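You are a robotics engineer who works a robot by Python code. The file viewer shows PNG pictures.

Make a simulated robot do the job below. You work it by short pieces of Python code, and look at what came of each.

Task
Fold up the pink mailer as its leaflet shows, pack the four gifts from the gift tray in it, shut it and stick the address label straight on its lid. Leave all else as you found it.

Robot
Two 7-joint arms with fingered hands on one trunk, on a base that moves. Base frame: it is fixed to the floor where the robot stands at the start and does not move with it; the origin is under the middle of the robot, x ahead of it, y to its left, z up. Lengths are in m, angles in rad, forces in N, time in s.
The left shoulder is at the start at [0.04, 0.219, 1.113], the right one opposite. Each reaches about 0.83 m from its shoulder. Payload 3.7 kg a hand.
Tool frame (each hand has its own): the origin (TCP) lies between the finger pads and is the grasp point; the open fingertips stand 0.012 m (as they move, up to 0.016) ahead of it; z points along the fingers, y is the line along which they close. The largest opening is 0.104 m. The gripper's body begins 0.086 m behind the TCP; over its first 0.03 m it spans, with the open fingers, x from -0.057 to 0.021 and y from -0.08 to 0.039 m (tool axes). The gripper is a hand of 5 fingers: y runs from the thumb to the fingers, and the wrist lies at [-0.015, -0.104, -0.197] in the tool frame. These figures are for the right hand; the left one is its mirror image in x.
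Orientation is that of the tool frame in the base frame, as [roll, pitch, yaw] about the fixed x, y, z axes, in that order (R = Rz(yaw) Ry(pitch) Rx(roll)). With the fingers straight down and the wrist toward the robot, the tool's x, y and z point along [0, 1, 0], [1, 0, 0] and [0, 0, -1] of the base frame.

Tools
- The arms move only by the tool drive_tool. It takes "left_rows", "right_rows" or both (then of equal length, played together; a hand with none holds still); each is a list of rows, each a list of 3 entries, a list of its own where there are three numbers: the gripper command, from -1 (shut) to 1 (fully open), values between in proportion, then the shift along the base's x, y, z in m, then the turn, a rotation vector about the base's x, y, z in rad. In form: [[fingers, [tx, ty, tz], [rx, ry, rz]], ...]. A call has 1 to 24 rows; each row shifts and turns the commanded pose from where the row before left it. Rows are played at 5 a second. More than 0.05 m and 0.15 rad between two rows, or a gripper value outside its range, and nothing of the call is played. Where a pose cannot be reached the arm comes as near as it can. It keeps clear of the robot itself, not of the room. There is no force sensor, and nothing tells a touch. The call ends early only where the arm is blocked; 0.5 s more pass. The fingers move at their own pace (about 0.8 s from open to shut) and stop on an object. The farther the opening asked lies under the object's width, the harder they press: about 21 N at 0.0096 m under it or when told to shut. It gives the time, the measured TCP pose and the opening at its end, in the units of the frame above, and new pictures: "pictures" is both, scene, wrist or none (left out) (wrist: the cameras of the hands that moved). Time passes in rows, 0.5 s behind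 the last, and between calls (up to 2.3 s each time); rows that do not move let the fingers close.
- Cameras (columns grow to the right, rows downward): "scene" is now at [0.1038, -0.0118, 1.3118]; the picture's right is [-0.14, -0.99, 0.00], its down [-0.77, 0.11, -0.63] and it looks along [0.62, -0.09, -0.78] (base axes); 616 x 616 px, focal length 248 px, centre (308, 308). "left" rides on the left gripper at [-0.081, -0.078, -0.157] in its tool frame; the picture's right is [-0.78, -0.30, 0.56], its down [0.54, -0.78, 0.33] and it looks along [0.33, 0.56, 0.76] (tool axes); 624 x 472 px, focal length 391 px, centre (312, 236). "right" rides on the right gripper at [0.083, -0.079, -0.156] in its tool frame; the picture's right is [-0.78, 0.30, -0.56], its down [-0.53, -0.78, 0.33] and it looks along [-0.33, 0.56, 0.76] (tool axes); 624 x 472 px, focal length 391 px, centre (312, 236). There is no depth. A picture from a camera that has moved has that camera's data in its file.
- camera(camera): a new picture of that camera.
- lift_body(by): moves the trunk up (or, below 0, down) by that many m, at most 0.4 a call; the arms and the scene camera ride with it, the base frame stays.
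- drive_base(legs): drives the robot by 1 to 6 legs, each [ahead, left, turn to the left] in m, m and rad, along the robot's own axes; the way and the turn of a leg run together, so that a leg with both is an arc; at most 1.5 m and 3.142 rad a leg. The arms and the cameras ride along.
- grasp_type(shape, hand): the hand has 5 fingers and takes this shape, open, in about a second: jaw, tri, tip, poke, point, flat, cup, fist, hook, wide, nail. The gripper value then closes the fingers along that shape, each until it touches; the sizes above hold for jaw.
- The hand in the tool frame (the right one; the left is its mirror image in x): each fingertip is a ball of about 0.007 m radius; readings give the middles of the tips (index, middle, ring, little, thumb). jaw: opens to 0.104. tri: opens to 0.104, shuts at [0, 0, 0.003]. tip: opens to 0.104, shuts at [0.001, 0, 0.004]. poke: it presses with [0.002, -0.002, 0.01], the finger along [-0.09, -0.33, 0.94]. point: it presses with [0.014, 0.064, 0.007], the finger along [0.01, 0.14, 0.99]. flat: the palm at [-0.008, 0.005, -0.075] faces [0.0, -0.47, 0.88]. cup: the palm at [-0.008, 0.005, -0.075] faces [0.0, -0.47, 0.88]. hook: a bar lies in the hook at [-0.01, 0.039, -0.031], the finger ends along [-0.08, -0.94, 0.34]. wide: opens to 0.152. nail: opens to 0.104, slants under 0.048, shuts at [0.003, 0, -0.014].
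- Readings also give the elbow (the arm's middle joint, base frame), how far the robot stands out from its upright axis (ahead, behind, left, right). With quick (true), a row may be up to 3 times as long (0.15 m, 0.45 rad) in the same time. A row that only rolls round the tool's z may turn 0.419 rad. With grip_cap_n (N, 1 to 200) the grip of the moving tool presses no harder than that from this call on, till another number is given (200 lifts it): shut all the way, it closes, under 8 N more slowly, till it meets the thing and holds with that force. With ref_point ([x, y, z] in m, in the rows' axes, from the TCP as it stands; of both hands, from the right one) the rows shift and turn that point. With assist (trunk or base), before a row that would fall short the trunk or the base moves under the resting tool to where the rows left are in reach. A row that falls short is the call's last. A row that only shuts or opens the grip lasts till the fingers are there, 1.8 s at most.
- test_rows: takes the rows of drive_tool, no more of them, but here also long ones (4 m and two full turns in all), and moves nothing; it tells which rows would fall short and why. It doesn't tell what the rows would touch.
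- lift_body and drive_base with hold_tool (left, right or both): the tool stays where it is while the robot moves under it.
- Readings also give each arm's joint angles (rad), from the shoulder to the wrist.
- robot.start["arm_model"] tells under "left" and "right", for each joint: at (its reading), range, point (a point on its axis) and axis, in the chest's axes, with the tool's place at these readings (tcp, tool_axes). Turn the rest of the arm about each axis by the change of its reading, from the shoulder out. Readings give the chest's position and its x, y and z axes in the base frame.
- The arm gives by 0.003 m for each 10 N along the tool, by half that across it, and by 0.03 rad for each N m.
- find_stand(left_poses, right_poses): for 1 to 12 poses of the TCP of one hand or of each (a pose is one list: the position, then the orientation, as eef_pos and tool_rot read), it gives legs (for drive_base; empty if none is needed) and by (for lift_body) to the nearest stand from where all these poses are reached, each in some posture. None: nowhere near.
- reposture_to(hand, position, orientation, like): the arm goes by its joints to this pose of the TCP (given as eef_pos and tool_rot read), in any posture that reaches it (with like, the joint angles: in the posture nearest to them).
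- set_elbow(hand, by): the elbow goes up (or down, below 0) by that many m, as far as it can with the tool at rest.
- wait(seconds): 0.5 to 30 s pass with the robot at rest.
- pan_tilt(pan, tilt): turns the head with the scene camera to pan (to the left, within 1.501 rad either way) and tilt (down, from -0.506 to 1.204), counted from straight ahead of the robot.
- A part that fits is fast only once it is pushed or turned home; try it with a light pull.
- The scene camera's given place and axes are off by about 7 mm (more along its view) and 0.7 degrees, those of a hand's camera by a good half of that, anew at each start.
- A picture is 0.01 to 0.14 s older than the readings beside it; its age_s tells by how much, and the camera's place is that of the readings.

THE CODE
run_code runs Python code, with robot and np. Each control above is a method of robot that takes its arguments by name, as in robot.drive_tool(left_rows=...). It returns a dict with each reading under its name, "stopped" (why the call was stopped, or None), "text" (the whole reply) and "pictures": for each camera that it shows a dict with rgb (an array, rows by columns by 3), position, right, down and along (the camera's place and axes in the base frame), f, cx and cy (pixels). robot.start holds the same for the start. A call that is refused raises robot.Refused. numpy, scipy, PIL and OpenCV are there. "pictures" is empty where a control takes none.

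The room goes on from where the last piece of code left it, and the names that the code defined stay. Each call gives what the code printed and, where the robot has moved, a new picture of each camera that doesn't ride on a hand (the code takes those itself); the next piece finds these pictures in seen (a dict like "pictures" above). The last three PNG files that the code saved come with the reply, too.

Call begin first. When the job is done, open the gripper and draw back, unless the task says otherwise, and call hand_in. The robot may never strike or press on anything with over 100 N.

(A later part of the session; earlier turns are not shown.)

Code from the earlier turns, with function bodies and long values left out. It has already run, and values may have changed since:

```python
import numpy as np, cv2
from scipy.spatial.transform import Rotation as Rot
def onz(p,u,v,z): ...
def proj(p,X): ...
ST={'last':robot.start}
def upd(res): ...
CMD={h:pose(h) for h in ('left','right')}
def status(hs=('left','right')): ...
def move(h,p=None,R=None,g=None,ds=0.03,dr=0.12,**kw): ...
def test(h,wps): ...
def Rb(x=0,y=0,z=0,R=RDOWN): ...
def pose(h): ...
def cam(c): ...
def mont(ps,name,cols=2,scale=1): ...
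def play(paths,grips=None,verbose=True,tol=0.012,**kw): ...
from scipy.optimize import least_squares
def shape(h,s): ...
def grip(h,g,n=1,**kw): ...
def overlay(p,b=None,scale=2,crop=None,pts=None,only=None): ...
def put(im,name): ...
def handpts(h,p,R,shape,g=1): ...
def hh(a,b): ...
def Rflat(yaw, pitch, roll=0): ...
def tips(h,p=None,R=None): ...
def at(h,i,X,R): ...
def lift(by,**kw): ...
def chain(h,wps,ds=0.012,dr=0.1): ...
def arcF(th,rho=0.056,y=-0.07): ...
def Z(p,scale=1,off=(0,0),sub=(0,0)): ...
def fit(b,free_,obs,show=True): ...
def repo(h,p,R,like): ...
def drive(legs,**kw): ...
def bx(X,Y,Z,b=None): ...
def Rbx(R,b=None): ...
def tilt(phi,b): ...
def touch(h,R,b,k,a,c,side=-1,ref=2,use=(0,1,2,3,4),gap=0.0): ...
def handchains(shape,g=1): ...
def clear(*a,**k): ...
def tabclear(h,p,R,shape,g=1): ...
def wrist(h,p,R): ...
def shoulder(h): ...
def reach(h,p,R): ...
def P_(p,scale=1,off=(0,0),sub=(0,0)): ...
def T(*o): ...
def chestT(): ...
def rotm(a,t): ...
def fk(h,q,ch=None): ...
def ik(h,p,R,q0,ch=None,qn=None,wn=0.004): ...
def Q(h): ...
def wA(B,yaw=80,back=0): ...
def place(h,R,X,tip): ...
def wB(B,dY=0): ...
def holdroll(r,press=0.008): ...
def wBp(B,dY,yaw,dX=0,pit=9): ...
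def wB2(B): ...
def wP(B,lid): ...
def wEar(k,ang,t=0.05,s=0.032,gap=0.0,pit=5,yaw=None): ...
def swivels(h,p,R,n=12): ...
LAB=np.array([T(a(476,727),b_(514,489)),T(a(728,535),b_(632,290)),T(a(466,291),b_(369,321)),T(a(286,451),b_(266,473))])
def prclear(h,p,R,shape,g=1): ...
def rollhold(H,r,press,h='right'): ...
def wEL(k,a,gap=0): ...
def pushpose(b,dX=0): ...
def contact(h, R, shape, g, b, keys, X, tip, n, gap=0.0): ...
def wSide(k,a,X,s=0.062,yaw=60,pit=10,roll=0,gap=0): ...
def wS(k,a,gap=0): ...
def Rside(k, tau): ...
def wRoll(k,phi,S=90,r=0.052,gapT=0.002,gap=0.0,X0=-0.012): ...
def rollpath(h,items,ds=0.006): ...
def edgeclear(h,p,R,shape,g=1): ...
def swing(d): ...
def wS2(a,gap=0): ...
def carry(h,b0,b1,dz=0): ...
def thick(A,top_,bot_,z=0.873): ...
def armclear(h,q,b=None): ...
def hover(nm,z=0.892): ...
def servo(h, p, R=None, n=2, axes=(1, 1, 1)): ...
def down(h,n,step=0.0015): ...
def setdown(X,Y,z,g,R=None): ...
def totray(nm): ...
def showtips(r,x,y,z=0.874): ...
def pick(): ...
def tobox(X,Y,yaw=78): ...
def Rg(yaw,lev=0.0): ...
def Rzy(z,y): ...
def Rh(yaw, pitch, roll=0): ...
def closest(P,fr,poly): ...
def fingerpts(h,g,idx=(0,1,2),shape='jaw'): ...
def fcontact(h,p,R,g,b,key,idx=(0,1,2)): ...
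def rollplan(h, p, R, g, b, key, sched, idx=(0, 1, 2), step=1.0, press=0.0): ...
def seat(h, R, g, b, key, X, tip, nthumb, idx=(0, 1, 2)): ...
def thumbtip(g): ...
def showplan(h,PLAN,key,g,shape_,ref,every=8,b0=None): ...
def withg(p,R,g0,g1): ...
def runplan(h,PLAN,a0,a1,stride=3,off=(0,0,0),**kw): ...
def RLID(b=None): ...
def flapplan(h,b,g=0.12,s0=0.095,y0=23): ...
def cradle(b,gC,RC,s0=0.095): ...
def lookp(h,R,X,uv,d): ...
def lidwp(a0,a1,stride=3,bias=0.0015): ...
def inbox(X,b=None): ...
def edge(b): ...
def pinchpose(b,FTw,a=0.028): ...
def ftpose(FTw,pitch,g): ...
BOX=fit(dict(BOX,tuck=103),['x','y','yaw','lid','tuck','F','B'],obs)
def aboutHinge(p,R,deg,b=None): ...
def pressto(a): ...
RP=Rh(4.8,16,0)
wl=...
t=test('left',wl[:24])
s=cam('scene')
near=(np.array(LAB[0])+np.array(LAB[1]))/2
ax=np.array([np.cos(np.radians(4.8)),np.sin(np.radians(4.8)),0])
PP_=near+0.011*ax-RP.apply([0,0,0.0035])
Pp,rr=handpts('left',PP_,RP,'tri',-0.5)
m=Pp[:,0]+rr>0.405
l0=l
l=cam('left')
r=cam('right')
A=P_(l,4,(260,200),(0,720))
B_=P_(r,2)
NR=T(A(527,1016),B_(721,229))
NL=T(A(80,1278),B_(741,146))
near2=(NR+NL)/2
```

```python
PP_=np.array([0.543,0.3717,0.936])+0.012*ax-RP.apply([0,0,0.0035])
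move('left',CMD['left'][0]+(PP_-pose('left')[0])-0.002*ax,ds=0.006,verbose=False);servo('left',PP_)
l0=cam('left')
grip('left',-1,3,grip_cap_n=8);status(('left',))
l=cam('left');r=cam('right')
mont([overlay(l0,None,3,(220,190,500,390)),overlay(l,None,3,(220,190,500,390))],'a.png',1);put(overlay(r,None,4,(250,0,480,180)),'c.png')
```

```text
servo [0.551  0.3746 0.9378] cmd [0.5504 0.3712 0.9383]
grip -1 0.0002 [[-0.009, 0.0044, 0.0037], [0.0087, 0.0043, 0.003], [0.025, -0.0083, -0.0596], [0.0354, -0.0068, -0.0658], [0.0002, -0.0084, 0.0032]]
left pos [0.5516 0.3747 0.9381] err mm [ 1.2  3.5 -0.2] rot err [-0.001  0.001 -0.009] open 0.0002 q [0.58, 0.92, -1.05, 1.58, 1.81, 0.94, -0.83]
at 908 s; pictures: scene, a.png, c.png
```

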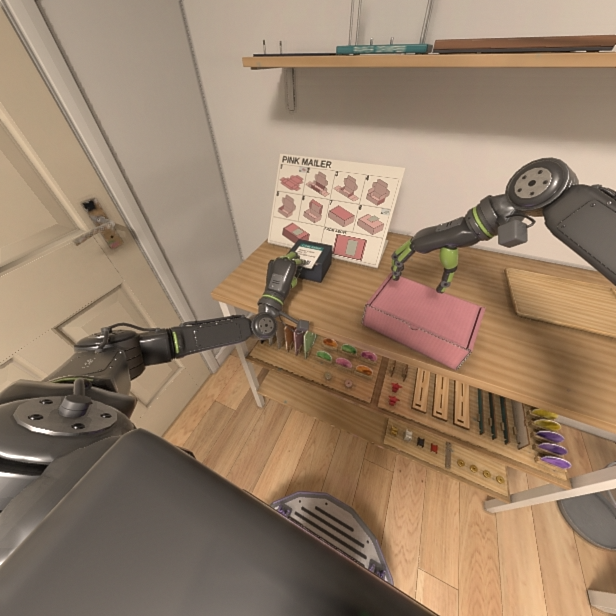

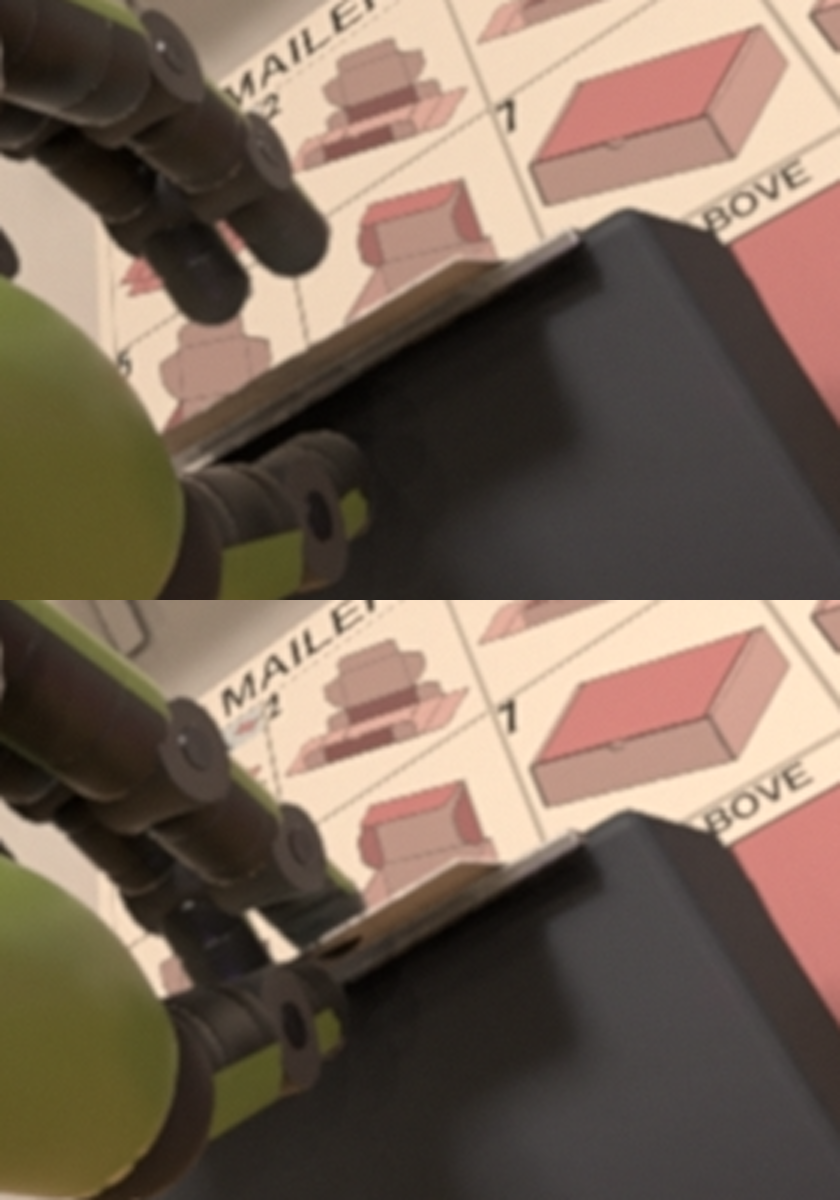

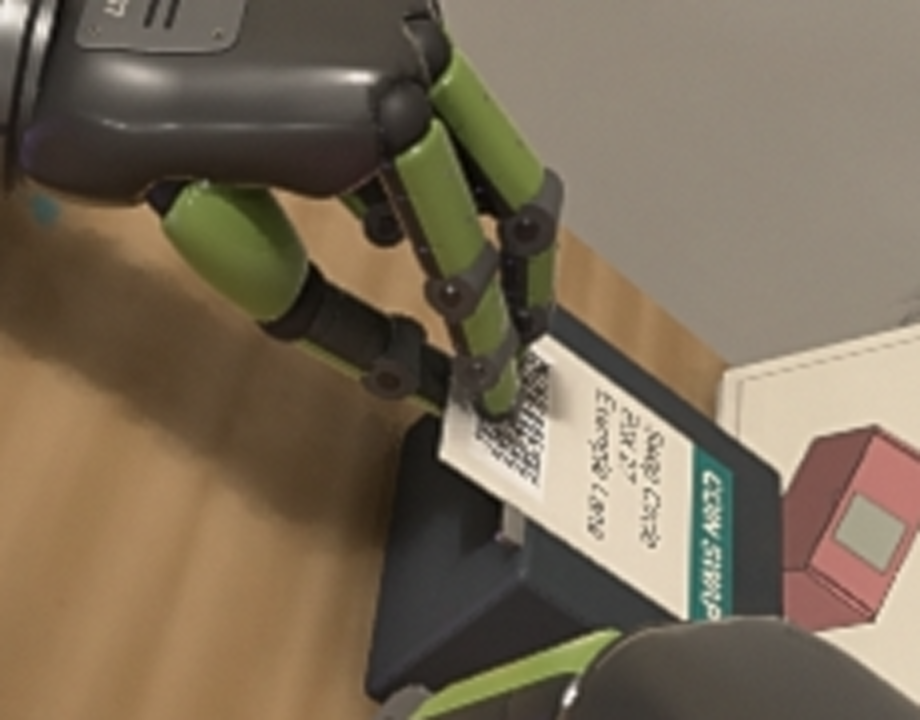

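```python
r0=r
move('left',CMD['left'][0]-0.012*ax+[0,0,0.002],ds=0.002);print(ST['last']['left_fingertips'])
l=cam('left');r=cam('right')
mont([overlay(r0,None,4,(280,20,480,180)),overlay(r,None,4,(280,20,480,180))],'c.png',2);put(overlay(l,None,3,(220,190,560,420)),'a.png')
```

```text
left pos [0.5405 0.371  0.9402] err mm [ 2.1  0.8 -0.1] rot err [ 0.001  0.002 -0.006] open 0.0002 q [0.55, 0.94, -1.04, 1.64, 1.82, 0.96, -0.86]
[[-0.0096, 0.0026, 0.0048], [0.0087, 0.0043, 0.003], [0.0253, -0.0051, -0.065], [0.0377, -0.0056, -0.07], [0.0002, -0.0084, 0.0032]]
at 910 s; pictures: scene, c.png, a.png
```

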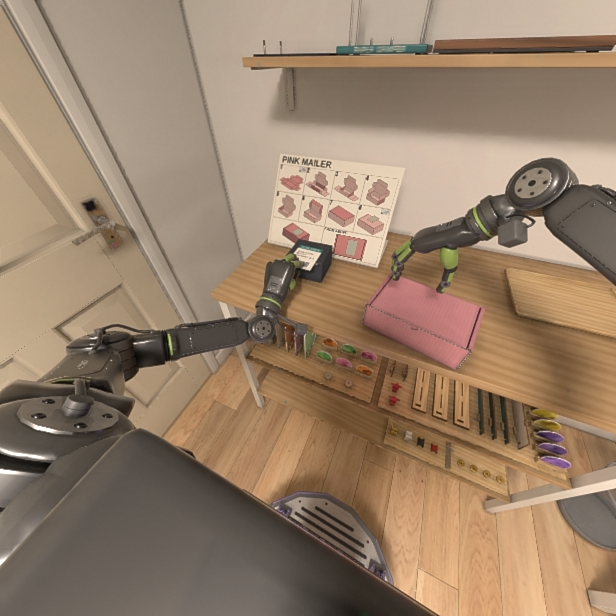

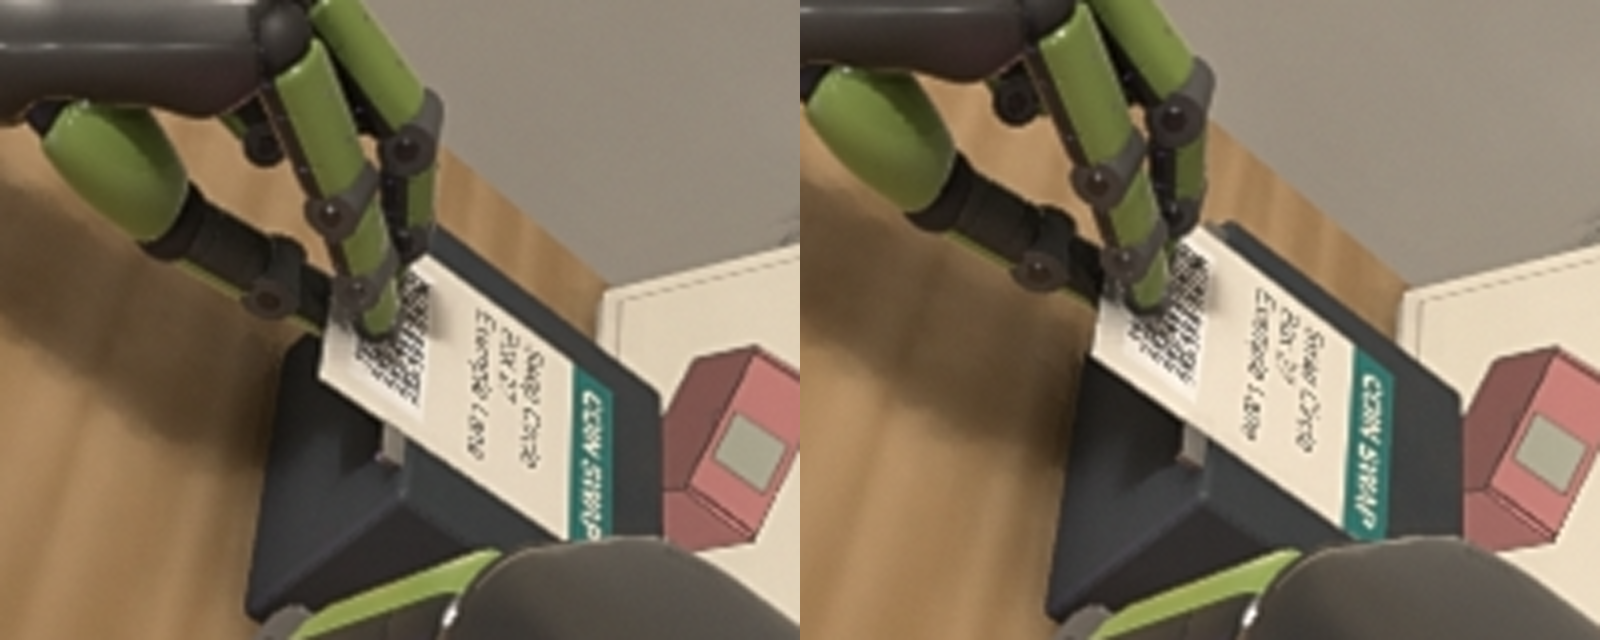

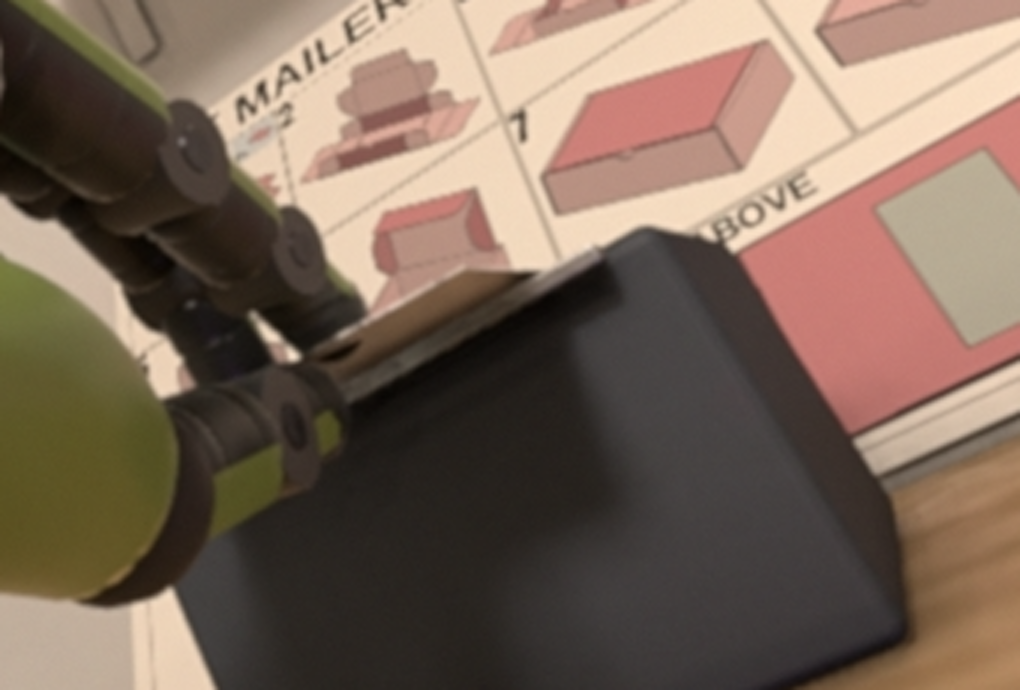

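```python
p=CMD['left'][0].copy()
play({'left':chain('left',[(p-0.015*ax+[0,0,0.015],RP),(p-0.03*ax+[0,0,0.06],RP)],0.006,0.1)});print(ST['last']['left_fingertips'])
l=cam('left');r=cam('right');s=cam('scene')
put(overlay(r,None,4,(280,0,520,180)),'c.png');put(overlay(l,None,3,(220,190,560,420)),'a.png');put(overlay(s,None,6,(240,210,360,320)),'b.png')
```

```text
left pos [0.5087 0.3687 1.0011] err mm [0.1 1.  0.8] rot err [ 0.001  0.002 -0.006] open 0.0002 q [0.56, 1.09, -1.01, 1.91, 2.01, 0.99, -1.03]
[[-0.0096, 0.0026, 0.0048], [0.0088, 0.0038, 0.0042], [0.0246, -0.004, -0.0647], [0.0377, -0.0056, -0.07], [0.0002, -0.0084, 0.0032]]
at 914 s; pictures: scene, c.png, a.png, b.png
```

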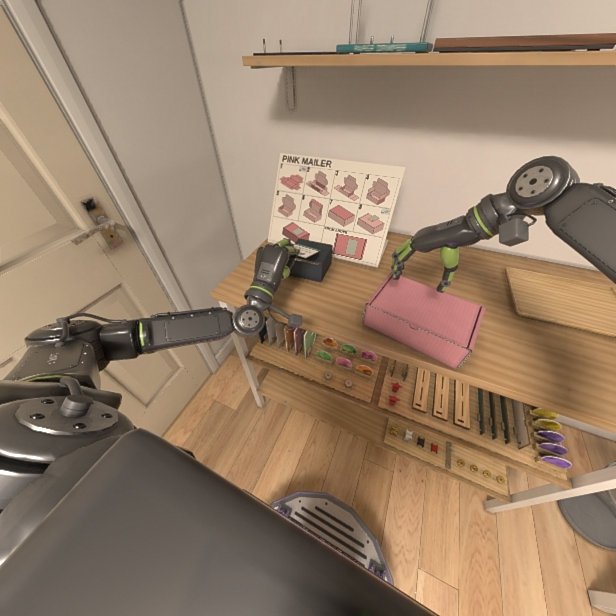

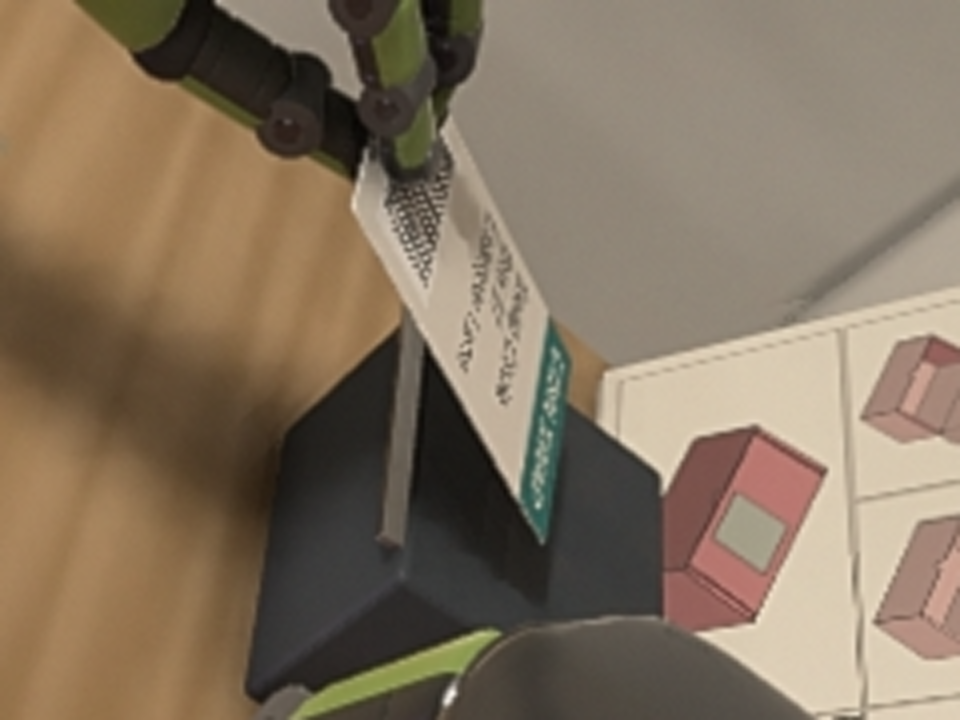

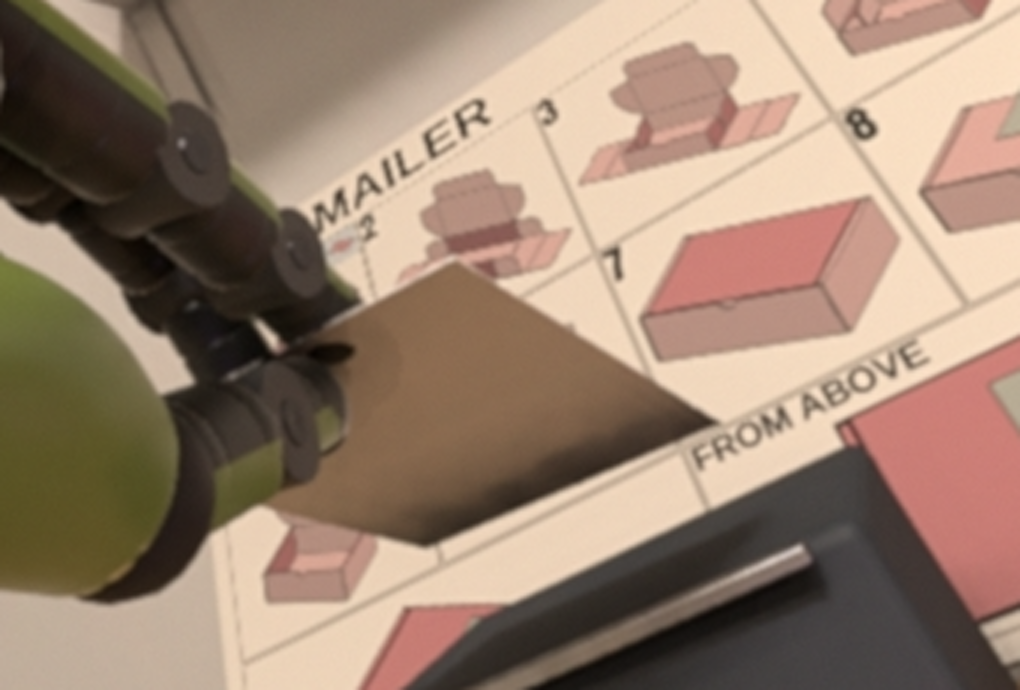

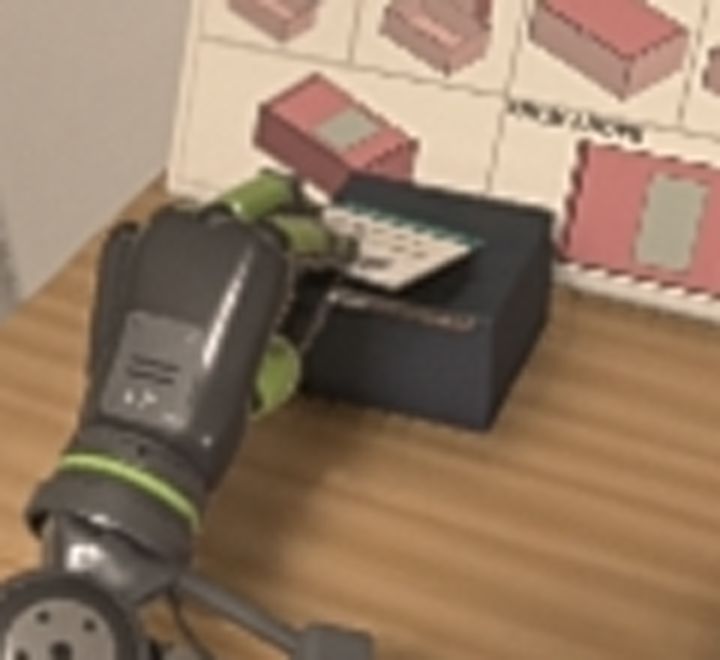

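```python
LW,LL=0.0762,0.113
LC={'NL':(-LL/2,LW/2,0),'NR':(-LL/2,-LW/2,0),'FR':(LL/2,-LW/2,0),'FL':(LL/2,LW/2,0)}
def labpts(x): return {k:x[:3]+Rot.from_euler('xyz',x[3:],degrees=True).apply(v) for k,v in LC.items()}
def labfit(x0,obs):
    def f(x):
        P=labpts(x);return np.concatenate([proj(p,P[k])[0]-[u,v] for k,(p,u,v) in obs])
    s_=least_squares(f,x0,loss='soft_l1',x_scale=[.001]*3+[1]*3);print(np.round(s_.x[:3],4),'roll,pitch,yaw',np.round(s_.x[3:],1),'res',np.round(np.hypot(*f(s_.x).reshape(-1,2).T),1));return s_.x
def inhand(x):
    p,R=pose('left');RL_=Rot.from_euler('xyz',x[3:],degrees=True);c=R.inv().apply(x[:3]-p);Rr=R.inv()*RL_
    print('centre in tool',np.round(c,4),'rel',np.round((Rh(0,0,0)*Rr).as_euler('xyz',degrees=True),1));return c,Rr
A=P_(l,3,(220,190));B_=P_(r,4,(280,0));C_=P_(s,6,(240,210))
XL=labfit(np.array([0.55,0.372,0.98,0,25,5.]),[('NR',A(455,258)),('FR',A(720,424)),('FL',A(428,547)),('NR',B_(353,210)),('FR',B_(543,545)),('FL',B_(568,350)),('NR',C_(393,291)),('FR',C_(487,243))])
LH=inhand(XL);print({k:np.round(v,4) for k,v in labpts(XL).items()})
```

```text
[0.5555 0.3711 0.9789] roll,pitch,yaw [ 3.6 20.9  2.6] res [0.1 0.7 2.4 0.4 0.1 2.9 0.3 1. ]
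centre in tool [-0.0013 -0.0083  0.0511] rel [ 4.   4.8 -1.8]
{'NL': array([0.5018, 0.4067, 1.0013]), 'NR': array([0.5036, 0.3307, 0.9969]), 'FR': array([0.6091, 0.3355, 0.9566]), 'FL': array([0.6073, 0.4115, 0.961 ])}
at 914 s; pictures: none, as the robot has not moved
```

```python
def handfor(LH,Xfar,Y,h,pitch,yaw=0,roll=0,b=None):
    # label with the middle of its far edge at (Xfar,Y,h) in the box frame
    RL_=Rbx(Rot.from_euler('xyz',[roll,pitch,yaw],degrees=True),b);c=bx(Xfar,Y,h,b)-RL_.apply([LL/2,0,0])
    R=RL_*LH[1].inv();return c-R.apply(LH[0]),R
ZL=0.0752
for pt_ in (13,15,17,19):
    p,R=handfor(LH,0.0565,-0.02,ZL,pt_);print(pt_,np.round(p,3),clear('left',p,R,'tri',-1,BOX,0.02),reach('left',p,R))
move('right',(0.53,-0.10,1.04),Rb(z=62));shape('right','poke')
pH,RH=handfor(LH,0.0565,-0.02,ZL+0.02,16)
wl=chain('left',[((0.48,0.27,1.02),Rh(0,14,0)),(pH+[0,0.06,0.03],RH),(pH,RH)],0.02,0.1)
print([reach('left',*x) for x in wl[::3]],min(hh(('left',p,R,'tri',-1),('right',)+CMD['right']+('poke',1)) for p,R in wl),len(wl))
t=test('left',wl[:24])
assert 'every row' in t['text']
play({'left':wl});upd(robot.pan_tilt(pan=0.0,tilt=0.8))
l=cam('left');r=cam('right');s=cam('scene')
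put(overlay(r,None,2),'c.png');put(overlay(l,None,3,(220,190,624,472)),'a.png');put(overlay(s,None,6,(240,230,410,380)),'b.png')
```

```text
13 [0.478 0.011 0.966] {'F': 3.8, 'lid': 3.8, 'tuck': 4.6} 0.458
15 [0.479 0.011 0.97 ] {'F': 8.4, 'lid': 8.3, 'tuck': 9.2} 0.451
17 [0.48  0.011 0.974] {'F': 13.0, 'lid': 12.7, 'tuck': 13.7} 0.444
19 [0.481 0.01  0.977] {'F': 17.7, 'lid': 17.2, 'tuck': 18.1} 0.438
right pos [ 0.529  -0.0976  1.0382] err mm [-1.   2.4 -1.8] rot err [-0.     0.005  0.002] open 0.0757 q [1.6, 0.62, -1.33, 1.19, 1.82, -1.25, -0.53]
poke 0.0 [[0.0019, 0.0044, 0.0044], [-0.0084, -0.0035, -0.0418], [-0.0248, -0.0067, -0.0513], [-0.0376, -0.0089, -0.0547], [0.0109, 0.0016, -0.0385]] [ 0.5279 -0.0997  1.0404]
[0.381, 0.361, 0.35, 0.357, 0.372, 0.394, 0.426] 105.0 20
every row is in reach
left fingertips at the last pose, as now bent (base frame): [[0.588, -0.26, 0.994], [0.588, -0.243, 0.994], [0.519, -0.226, 0.999], [0.514, -0.214, 0.997], [0.585, -0.252, 0.983]]
left pos [0.4788 0.012  0.9907] err mm [-0.5  1.3 -1.2] rot err [ 0.003  0.001 -0.006] open 0.0002 q [0.64, 0.23, -1.25, 1.7, 1.81, 1.15, -1.43]
at 923 s; pictures: scene, c.png, a.png, b.png
```

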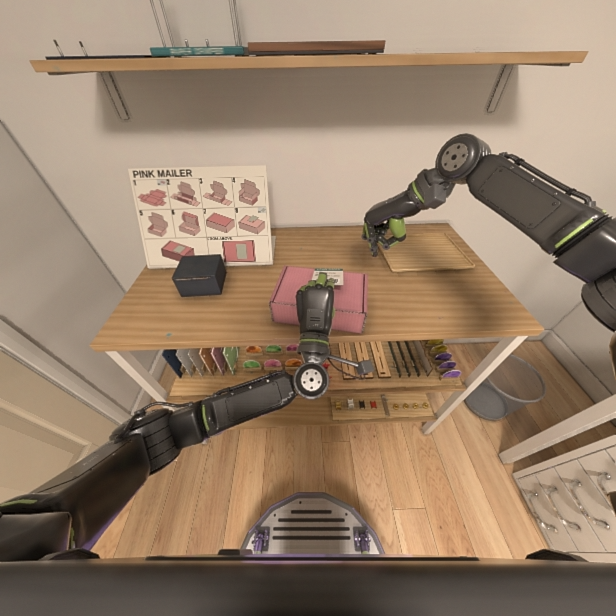

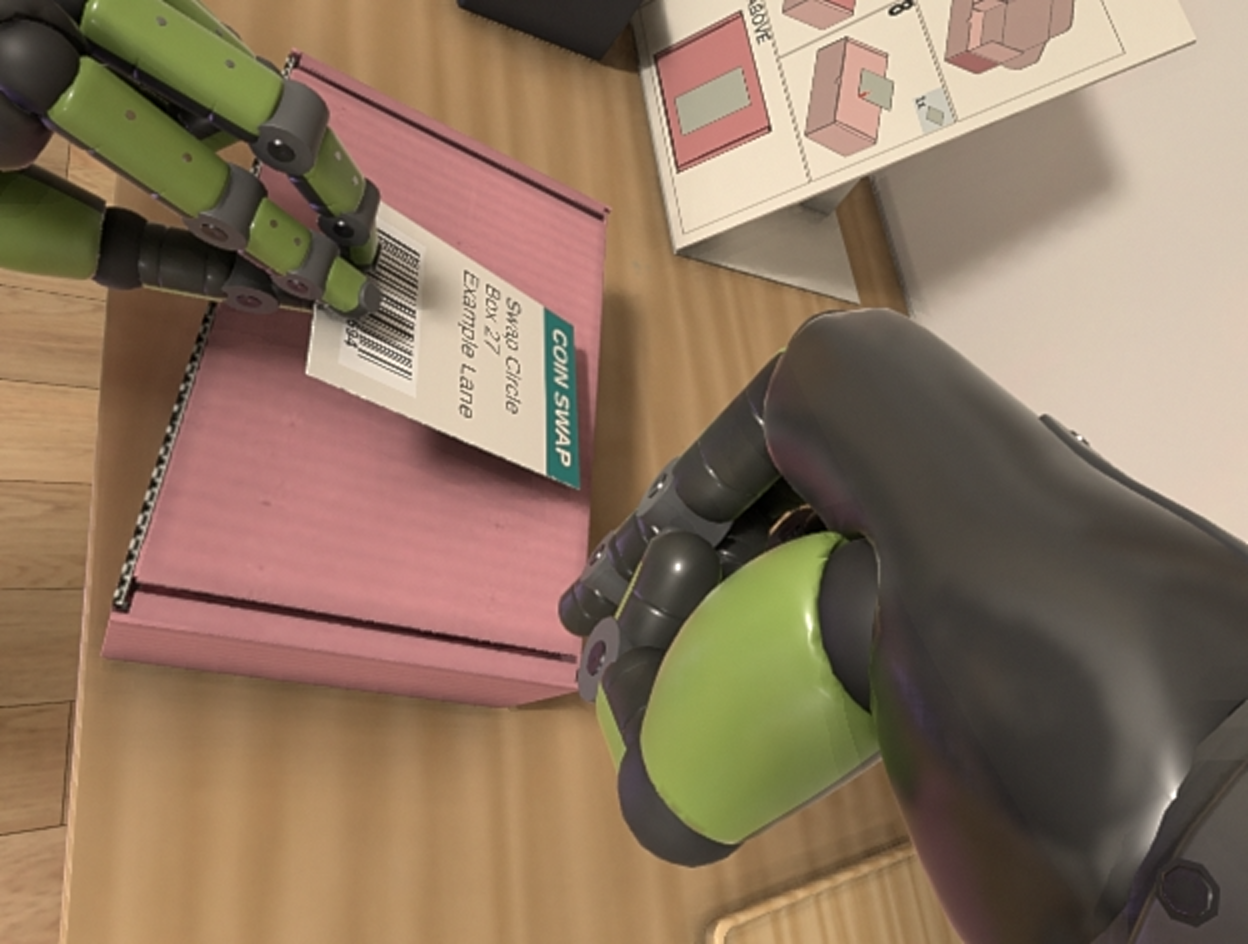

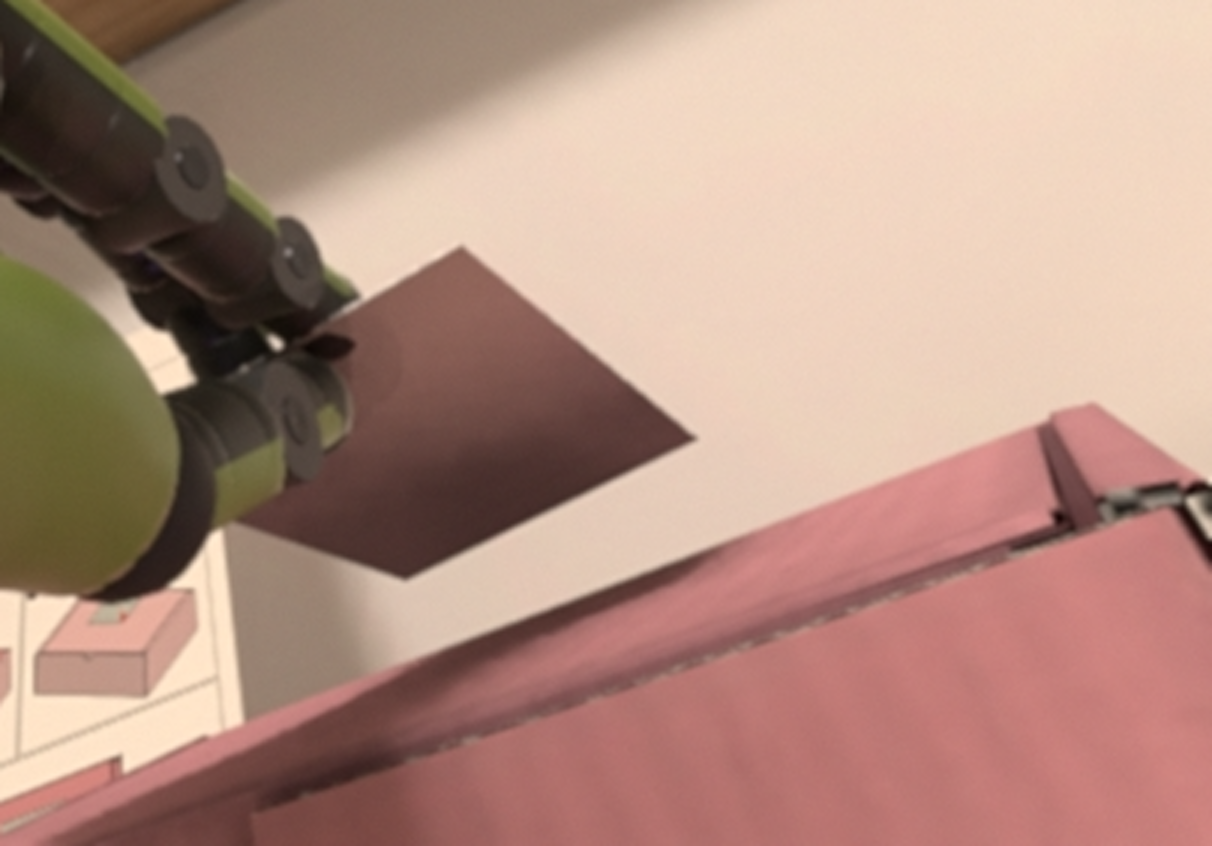

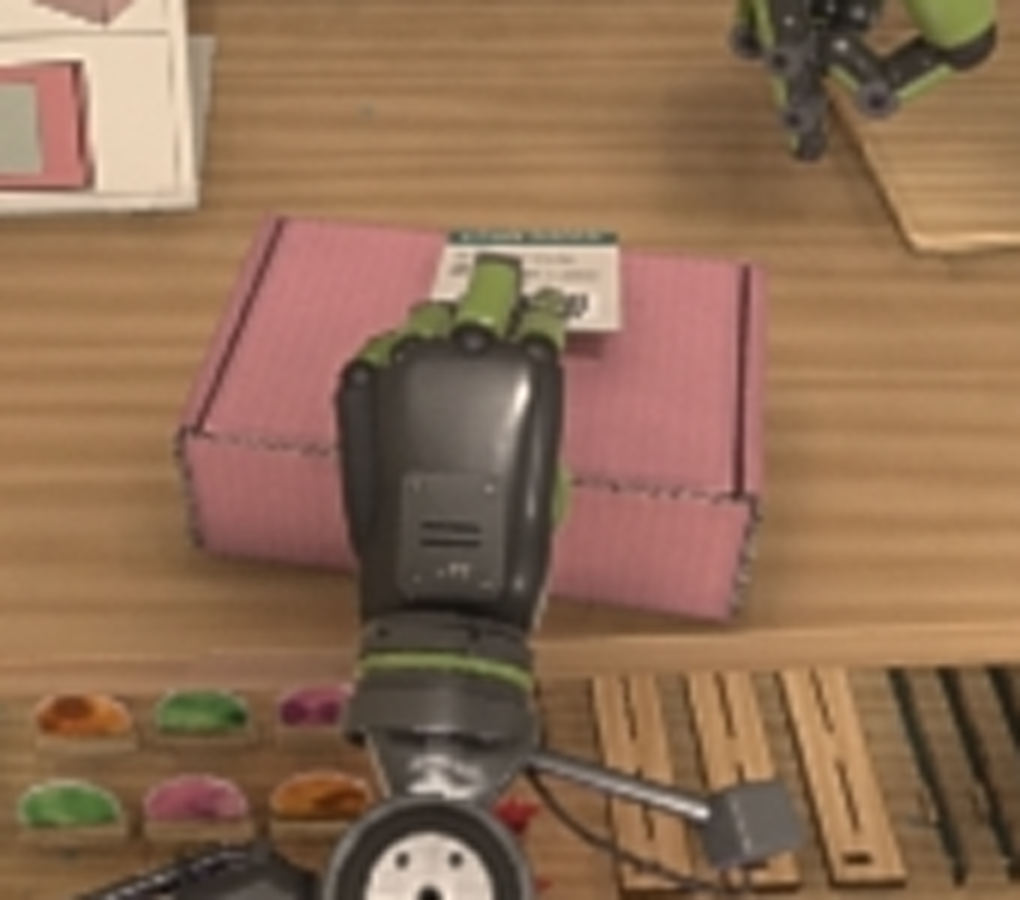

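```python
def lidfit(obs,x0=None):
    S={'FL':(-1,1),'FR':(-1,-1),'BR':(1,-1),'BL':(1,1)}
    def P(x,k): return np.array([x[0],x[1],0.863+ZL])+Rot.from_euler('z',x[2],degrees=True).apply([S[k][0]*x[3]/2,S[k][1]*x[4]/2,0])
    def f(x): return np.concatenate([proj(p,P(x,k))[0]-[u,v] for k,(p,u,v) in obs])
    s_=least_squares(f,[BOX['x'],BOX['y'],BOX['yaw'],0.15,0.214],x_scale=[.001,.001,1,.001,.001]);print(np.round(s_.x,4),'res',np.round(np.hypot(*f(s_.x).reshape(-1,2).T),1));return s_.x
A=P_(l,3,(220,190));B_=P_(r,2);C_=P_(s,6,(240,230))
xr=lidfit([('FR',B_(135,583)),('BR',B_(575,654)),('BL',B_(603,215)),('FL',B_(298,66))])
xs=lidfit([('BL',C_(287,218)),('BR',C_(743,266)),('FR',C_(735,493)),('FL',C_(207,432))])
XL=labfit(np.array([0.53,0.0,0.975,0,16,-8.]),[('NR',A(462,245)),('FR',A(697,438)),('FL',A(405,580)),('NR',B_(305,372)),('FR',B_(580,490)),('FL',B_(573,325)),('NR',C_(621,332)),('FR',C_(616,234)),('FL',C_(449,229))])
LH=inhand(XL)
BOX.update(x=(xr[0]+xs[0])/2,y=(xr[1]+xs[1])/2,yaw=(xr[2]+xs[2])/2)
print({k:np.round(inbox(v),4) for k,v in labpts(XL).items()})
```

```text
[ 0.527   0.0203 -9.9519  0.1445  0.2161] res [1.  1.2 1.  0.8]
[ 0.5257  0.0216 -9.7209  0.1455  0.2126] res [0.3 0.2 0.2 0.2]
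[0.5263 0.0052 0.9732] roll,pitch,yaw [-3.3 17.6 -6.7] res [0.7 1.3 0.3 1.7 1.  0.8 0.8 1.2 0.8]
centre in tool [ 0.     -0.0075  0.0505] rel [-0.1  6.1  1.7]
{'NL': array([-0.0539,  0.0195,  0.1252]), 'NR': array([-0.0484, -0.0564,  0.1294]), 'FR': array([ 0.0592, -0.0505,  0.0952]), 'FL': array([0.0537, 0.0254, 0.091 ])}
at 923 s; pictures: none, as the robot has not moved
```

```python
BOX.update(x=0.5263,y=0.021,yaw=-9.85)
pH,RH=handfor(LH,0.0565,-0.02,ZL+0.004,16)
print(clear('left',pH,RH,'tri',-1,BOX,0.02))
err=CMD['left'][0]-pose('left')[0];Rerr=CMD['left'][1]*pose('left')[1].inv()
play({'left':chain('left',[(pH+err+[0,0,0.008],Rerr*RH),(pH+err*[1,1,0],Rerr*RH)],0.004,0.03)})
l=cam('left');r=cam('right');s=cam('scene')
put(overlay(r,None,4,(40,20,330,350)),'c.png');put(overlay(l,None,3,(220,190,624,472)),'a.png');put(overlay(s,None,6,(240,230,410,380)),'b.png')
```

```text
{'F': 11.8, 'lid': 11.7, 'tuck': 12.4}
left pos [0.4791 0.0096 0.9722] err mm [ 1.1  0.6 -1.7] rot err [ 0.003  0.004 -0.004] open 0.0002 q [0.66, 0.28, -1.31, 1.66, 1.75, 1.1, -1.33]
at 925 s; pictures: scene, c.png, a.png, b.png
```

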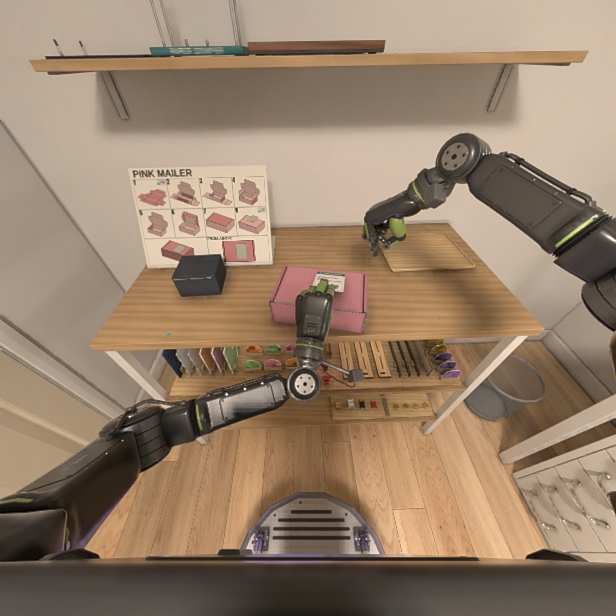

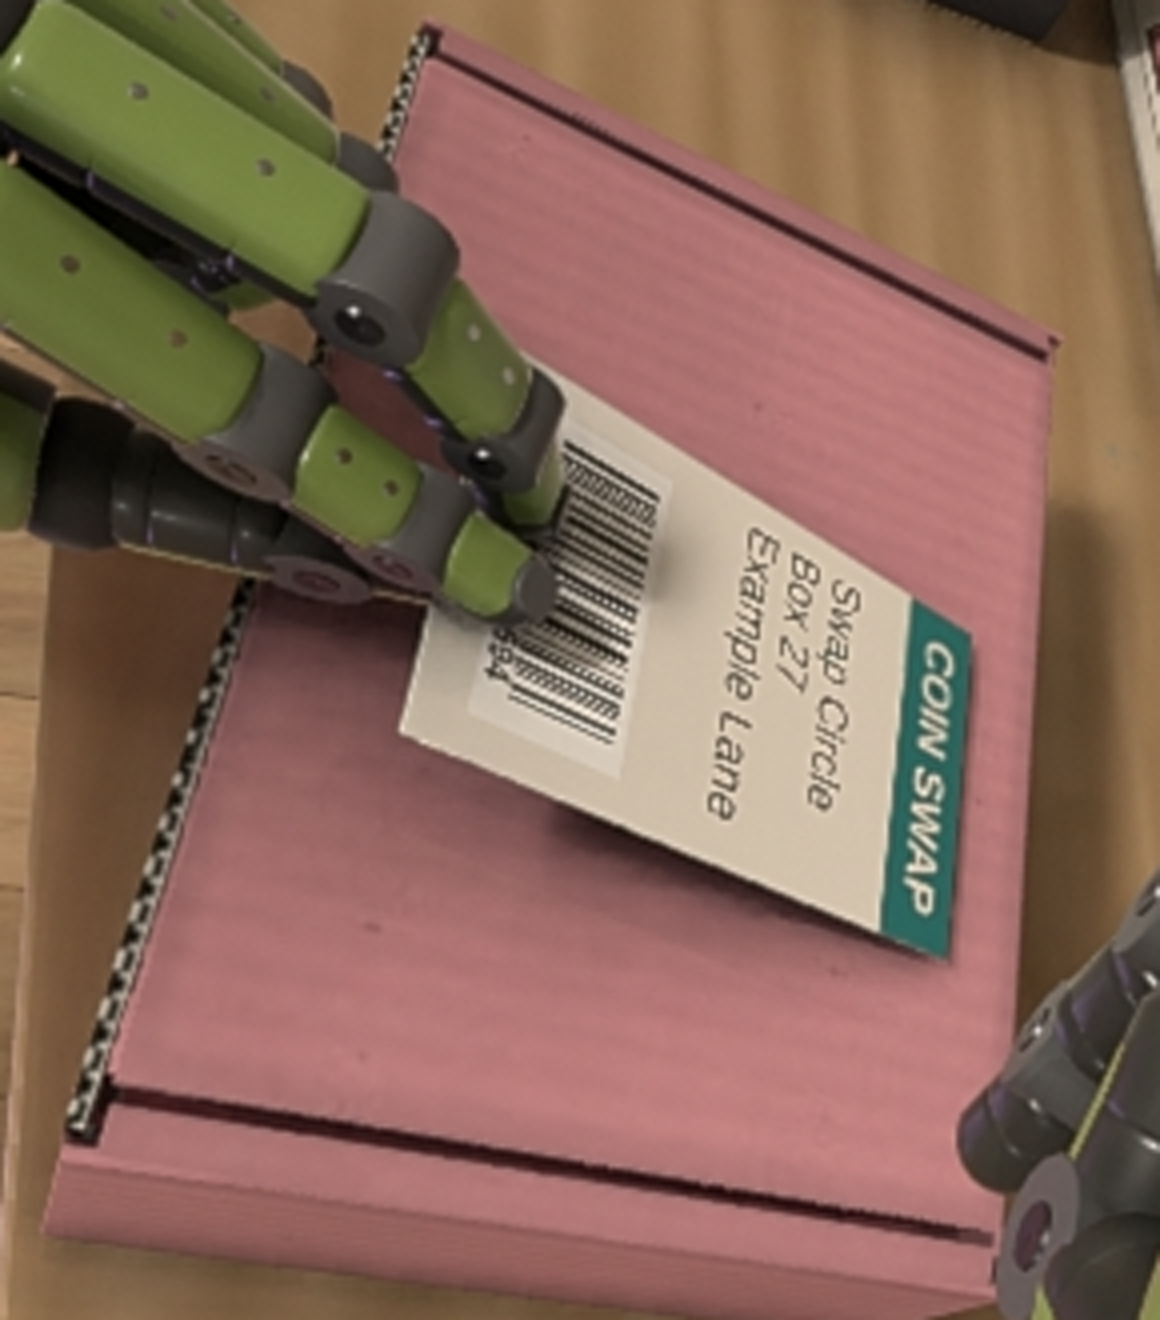

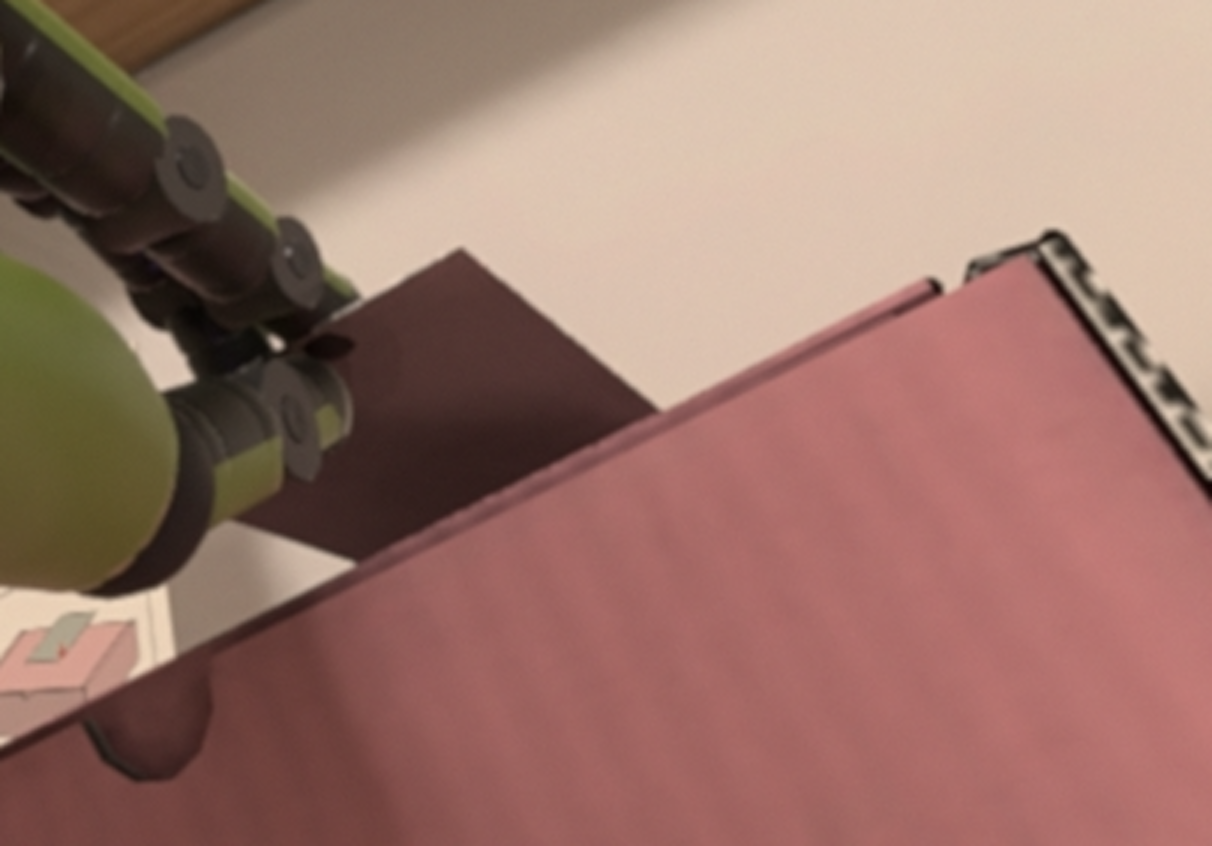

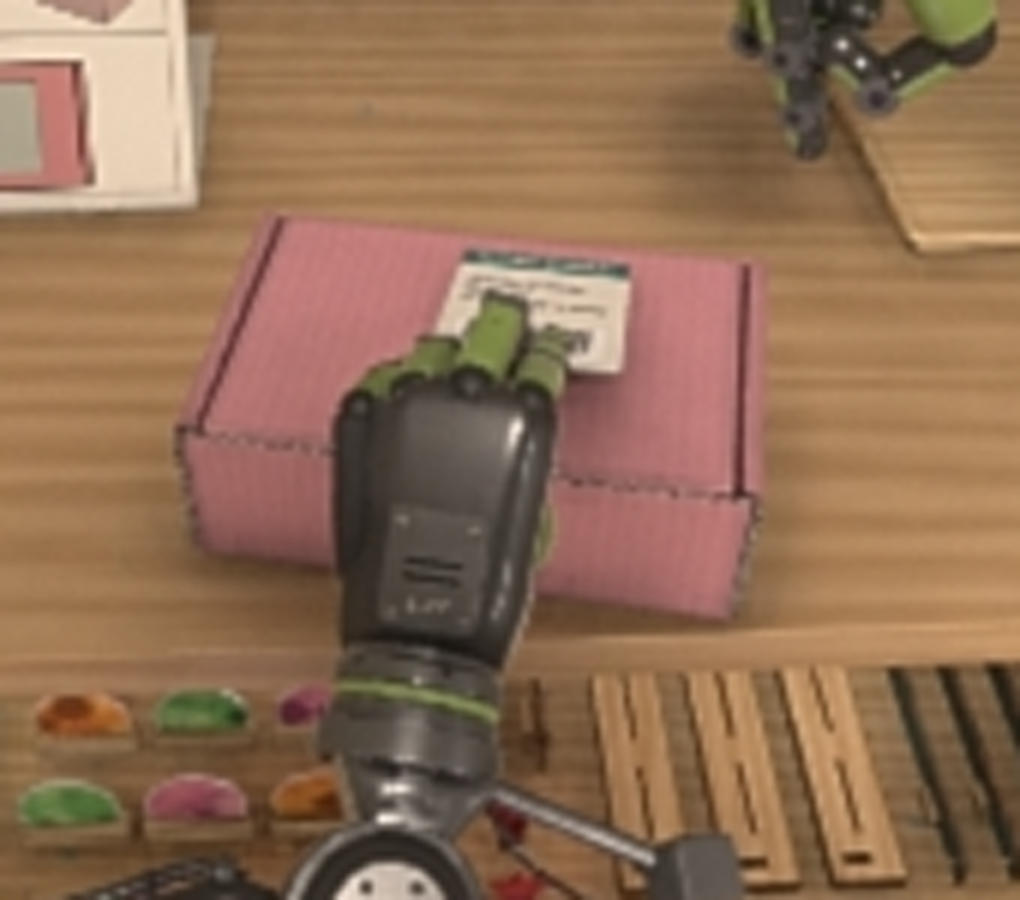

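```python
A=P_(l,3,(220,190));B_=P_(r,4,(40,20));C_=P_(s,6,(240,230))
xr=lidfit([('FR',B_(112,1080)),('BR',B_(990,1228)),('BL',B_(1046,362)),('FL',B_(428,58))])
XL=labfit(XL,[('NR',A(461,247)),('NR',B_(398,731)),('FR',B_(948,961)),('FL',B_(971,636)),('NR',C_(624,376)),('FR',C_(631,265)),('FL',C_(465,249))])
print({k:np.round(inbox(v),4) for k,v in labpts(XL).items()})
br=dict(BOX,x=xr[0],y=xr[1],yaw=xr[2]);bs=dict(BOX,x=xs[0],y=xs[1],yaw=xs[2])
for dz in (0.0,0.002,0.004):
    z_=0.863+ZL+dz
    a,c,n_=inbox(onz(*B_(948,961),z_),br),inbox(onz(*B_(971,636),z_),br),inbox(onz(*B_(398,731),z_+0.0315),br)
    print('right cam',dz,np.round(a,4),np.round(c,4),np.round(n_,4),'yaw far',round(np.degrees(np.arctan2(a[0]-c[0],c[1]-a[1])),1),'yaw side',round(np.degrees(np.arctan2(a[1]-n_[1],a[0]-n_[0])),1))
    a,c,n_=inbox(onz(*C_(631,265),z_),bs),inbox(onz(*C_(465,249),z_),bs),inbox(onz(*C_(624,376),z_+0.0315),bs)
    print('scene    ',dz,np.round(a,4),np.round(c,4),np.round(n_,4),'yaw far',round(np.degrees(np.arctan2(a[0]-c[0],c[1]-a[1])),1),'yaw side',round(np.degrees(np.arctan2(a[1]-n_[1],a[0]-n_[0])),1))
```

```text
[ 0.5268  0.0194 -9.9083  0.1451  0.2126] res [0.4 0.7 0.8 0.3]
[5.267e-01 7.000e-04 9.560e-01] roll,pitch,yaw [ -0.8  15.8 -10.1] res [0.8 1.9 0.1 0.3 0.1 1.  0.9]
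{'NL': array([-0.0505,  0.0184,  0.1079]), 'NR': array([-0.0506, -0.0578,  0.1089]), 'FR': array([ 0.0582, -0.0583,  0.0782]), 'FL': array([0.0583, 0.0179, 0.0772])}
right cam 0.0 [ 0.059  -0.0555  0.0752] [0.0586 0.0206 0.0752] [-0.0508 -0.0564  0.1067] yaw far 0.3 yaw side 0.5
scene     0.0 [ 0.0634 -0.0563  0.0752] [0.0629 0.02   0.0752] [-0.0478 -0.0582  0.1067] yaw far 0.4 yaw side 1.0
right cam 0.002 [ 0.058  -0.0564  0.0772] [0.0576 0.0191 0.0772] [-0.051  -0.0574  0.1087] yaw far 0.3 yaw side 0.5
scene     0.002 [ 0.0608 -0.0563  0.0772] [0.0603 0.0197 0.0772] [-0.0501 -0.0581  0.1087] yaw far 0.4 yaw side 1.0
right cam 0.004 [ 0.0569 -0.0573  0.0792] [0.0566 0.0176 0.0792] [-0.0512 -0.0584  0.1107] yaw far 0.3 yaw side 0.6
scene     0.004 [ 0.0582 -0.0563  0.0792] [0.0577 0.0193 0.0792] [-0.0523 -0.0581  0.1107] yaw far 0.4 yaw side 1.0
at 925 s; pictures: none, as the robot has not moved
```

```python
RK=Rbx(Rb(z=75))
tipK=np.array([0.002,0.0044,0.0044])
def poke(X,Y,dz,R=RK): return bx(X,Y,ZL+0.007+dz)-R.apply(tipK)
pk=poke(0.047,-0.02,0.0027)
print(reach('right',pk,RK),hh(('left',)+CMD['left']+('tri',-1),('right',pk,RK,'poke',1)),clear('right',pk,RK,'poke',1,BOX,0.03))
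wr=chain('right',[(pk+[0,-0.01,0.05],RK),(pk+[0,0,0.012],RK)],0.015,0.1)
t=test('right',wr+[(pk,RK)]);assert 'every row' in t['text']
play({'right':wr});servo('right',pk+[0,0,0.008])
move('left',CMD['left'][0]+[-0.0008,0,-0.0035],ds=0.002)
r0=cam('right')
down('right',6,0.0018)
r=cam('right');l=cam('left')
mont([overlay(r0,None,1.5),overlay(r,None,1.5)],'c.png',1);put(overlay(l,None,2,(220,190,624,472)),'a.png')
```

```text
0.57 58.8 {'B': 25.9, 'lid': 4.3}
every row is in reach
right fingertips at the last pose, as now bent (base frame): [[0.673, -0.262, 0.949], [0.682, -0.269, 0.999], [0.696, -0.278, 1.007], [0.708, -0.284, 1.013], [0.668, -0.264, 0.993]]
right pos [ 0.5675 -0.0145  0.9635] err mm [-1.7 -2.9 -0.8] rot err [ 0.    -0.001 -0.004] open 0.0 q [1.51, 0.34, -1.39, 0.92, 1.79, -1.12, -0.63]
servo [ 0.5683 -0.0116  0.9605] cmd [ 0.57   -0.0098  0.9605]
left pos [0.4765 0.0107 0.9695] err mm [-0.7  1.8 -0.9] rot err [ 0.003  0.003 -0.004] open 0.0002 q [0.66, 0.28, -1.31, 1.67, 1.75, 1.1, -1.33]
cmd 0.9587 pos [ 0.5686 -0.0106  0.9587] tips [[0.002, 0.0007, 0.0033], [-0.0087, -0.0024, -0.0467], [0.0059, -0.0027, -0.0404]] rot [ 0.001  0.001 -0.004]
cmd 0.9569 pos [ 0.5685 -0.0096  0.9566] tips [[0.002, 0.0007, 0.0033], [-0.0087, -0.0024, -0.0467], [0.0059, -0.0027, -0.0404]] rot [ 0.001  0.001 -0.004]
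cmd 0.9551 pos [ 0.5685 -0.0104  0.955 ] tips [[0.002, 0.0007, 0.0033], [-0.0087, -0.0024, -0.0467], [0.0059, -0.0027, -0.0404]] rot [ 0.    -0.001 -0.004]
cmd 0.9533 pos [ 0.569  -0.0104  0.9545] tips [[0.002, 0.0007, 0.0033], [-0.0087, -0.0024, -0.0467], [0.0059, -0.0027, -0.0404]] rot [ 0.001  0.001 -0.004]
cmd 0.9515 pos [ 0.5682 -0.0105  0.9523] tips [[0.002, 0.0007, 0.0033], [-0.0087, -0.0024, -0.0467], [0.0059, -0.0027, -0.0404]] rot [ 0.    -0.001 -0.004]
cmd 0.9497 pos [ 0.5684 -0.0103  0.953 ] tips [[0.0016, -0.0002, 0.0033], [-0.0087, -0.0024, -0.0467], [0.0059, -0.0027, -0.0404]] rot [ 0.002 -0.002 -0.004]
at 934 s; pictures: scene, c.png, a.png
```

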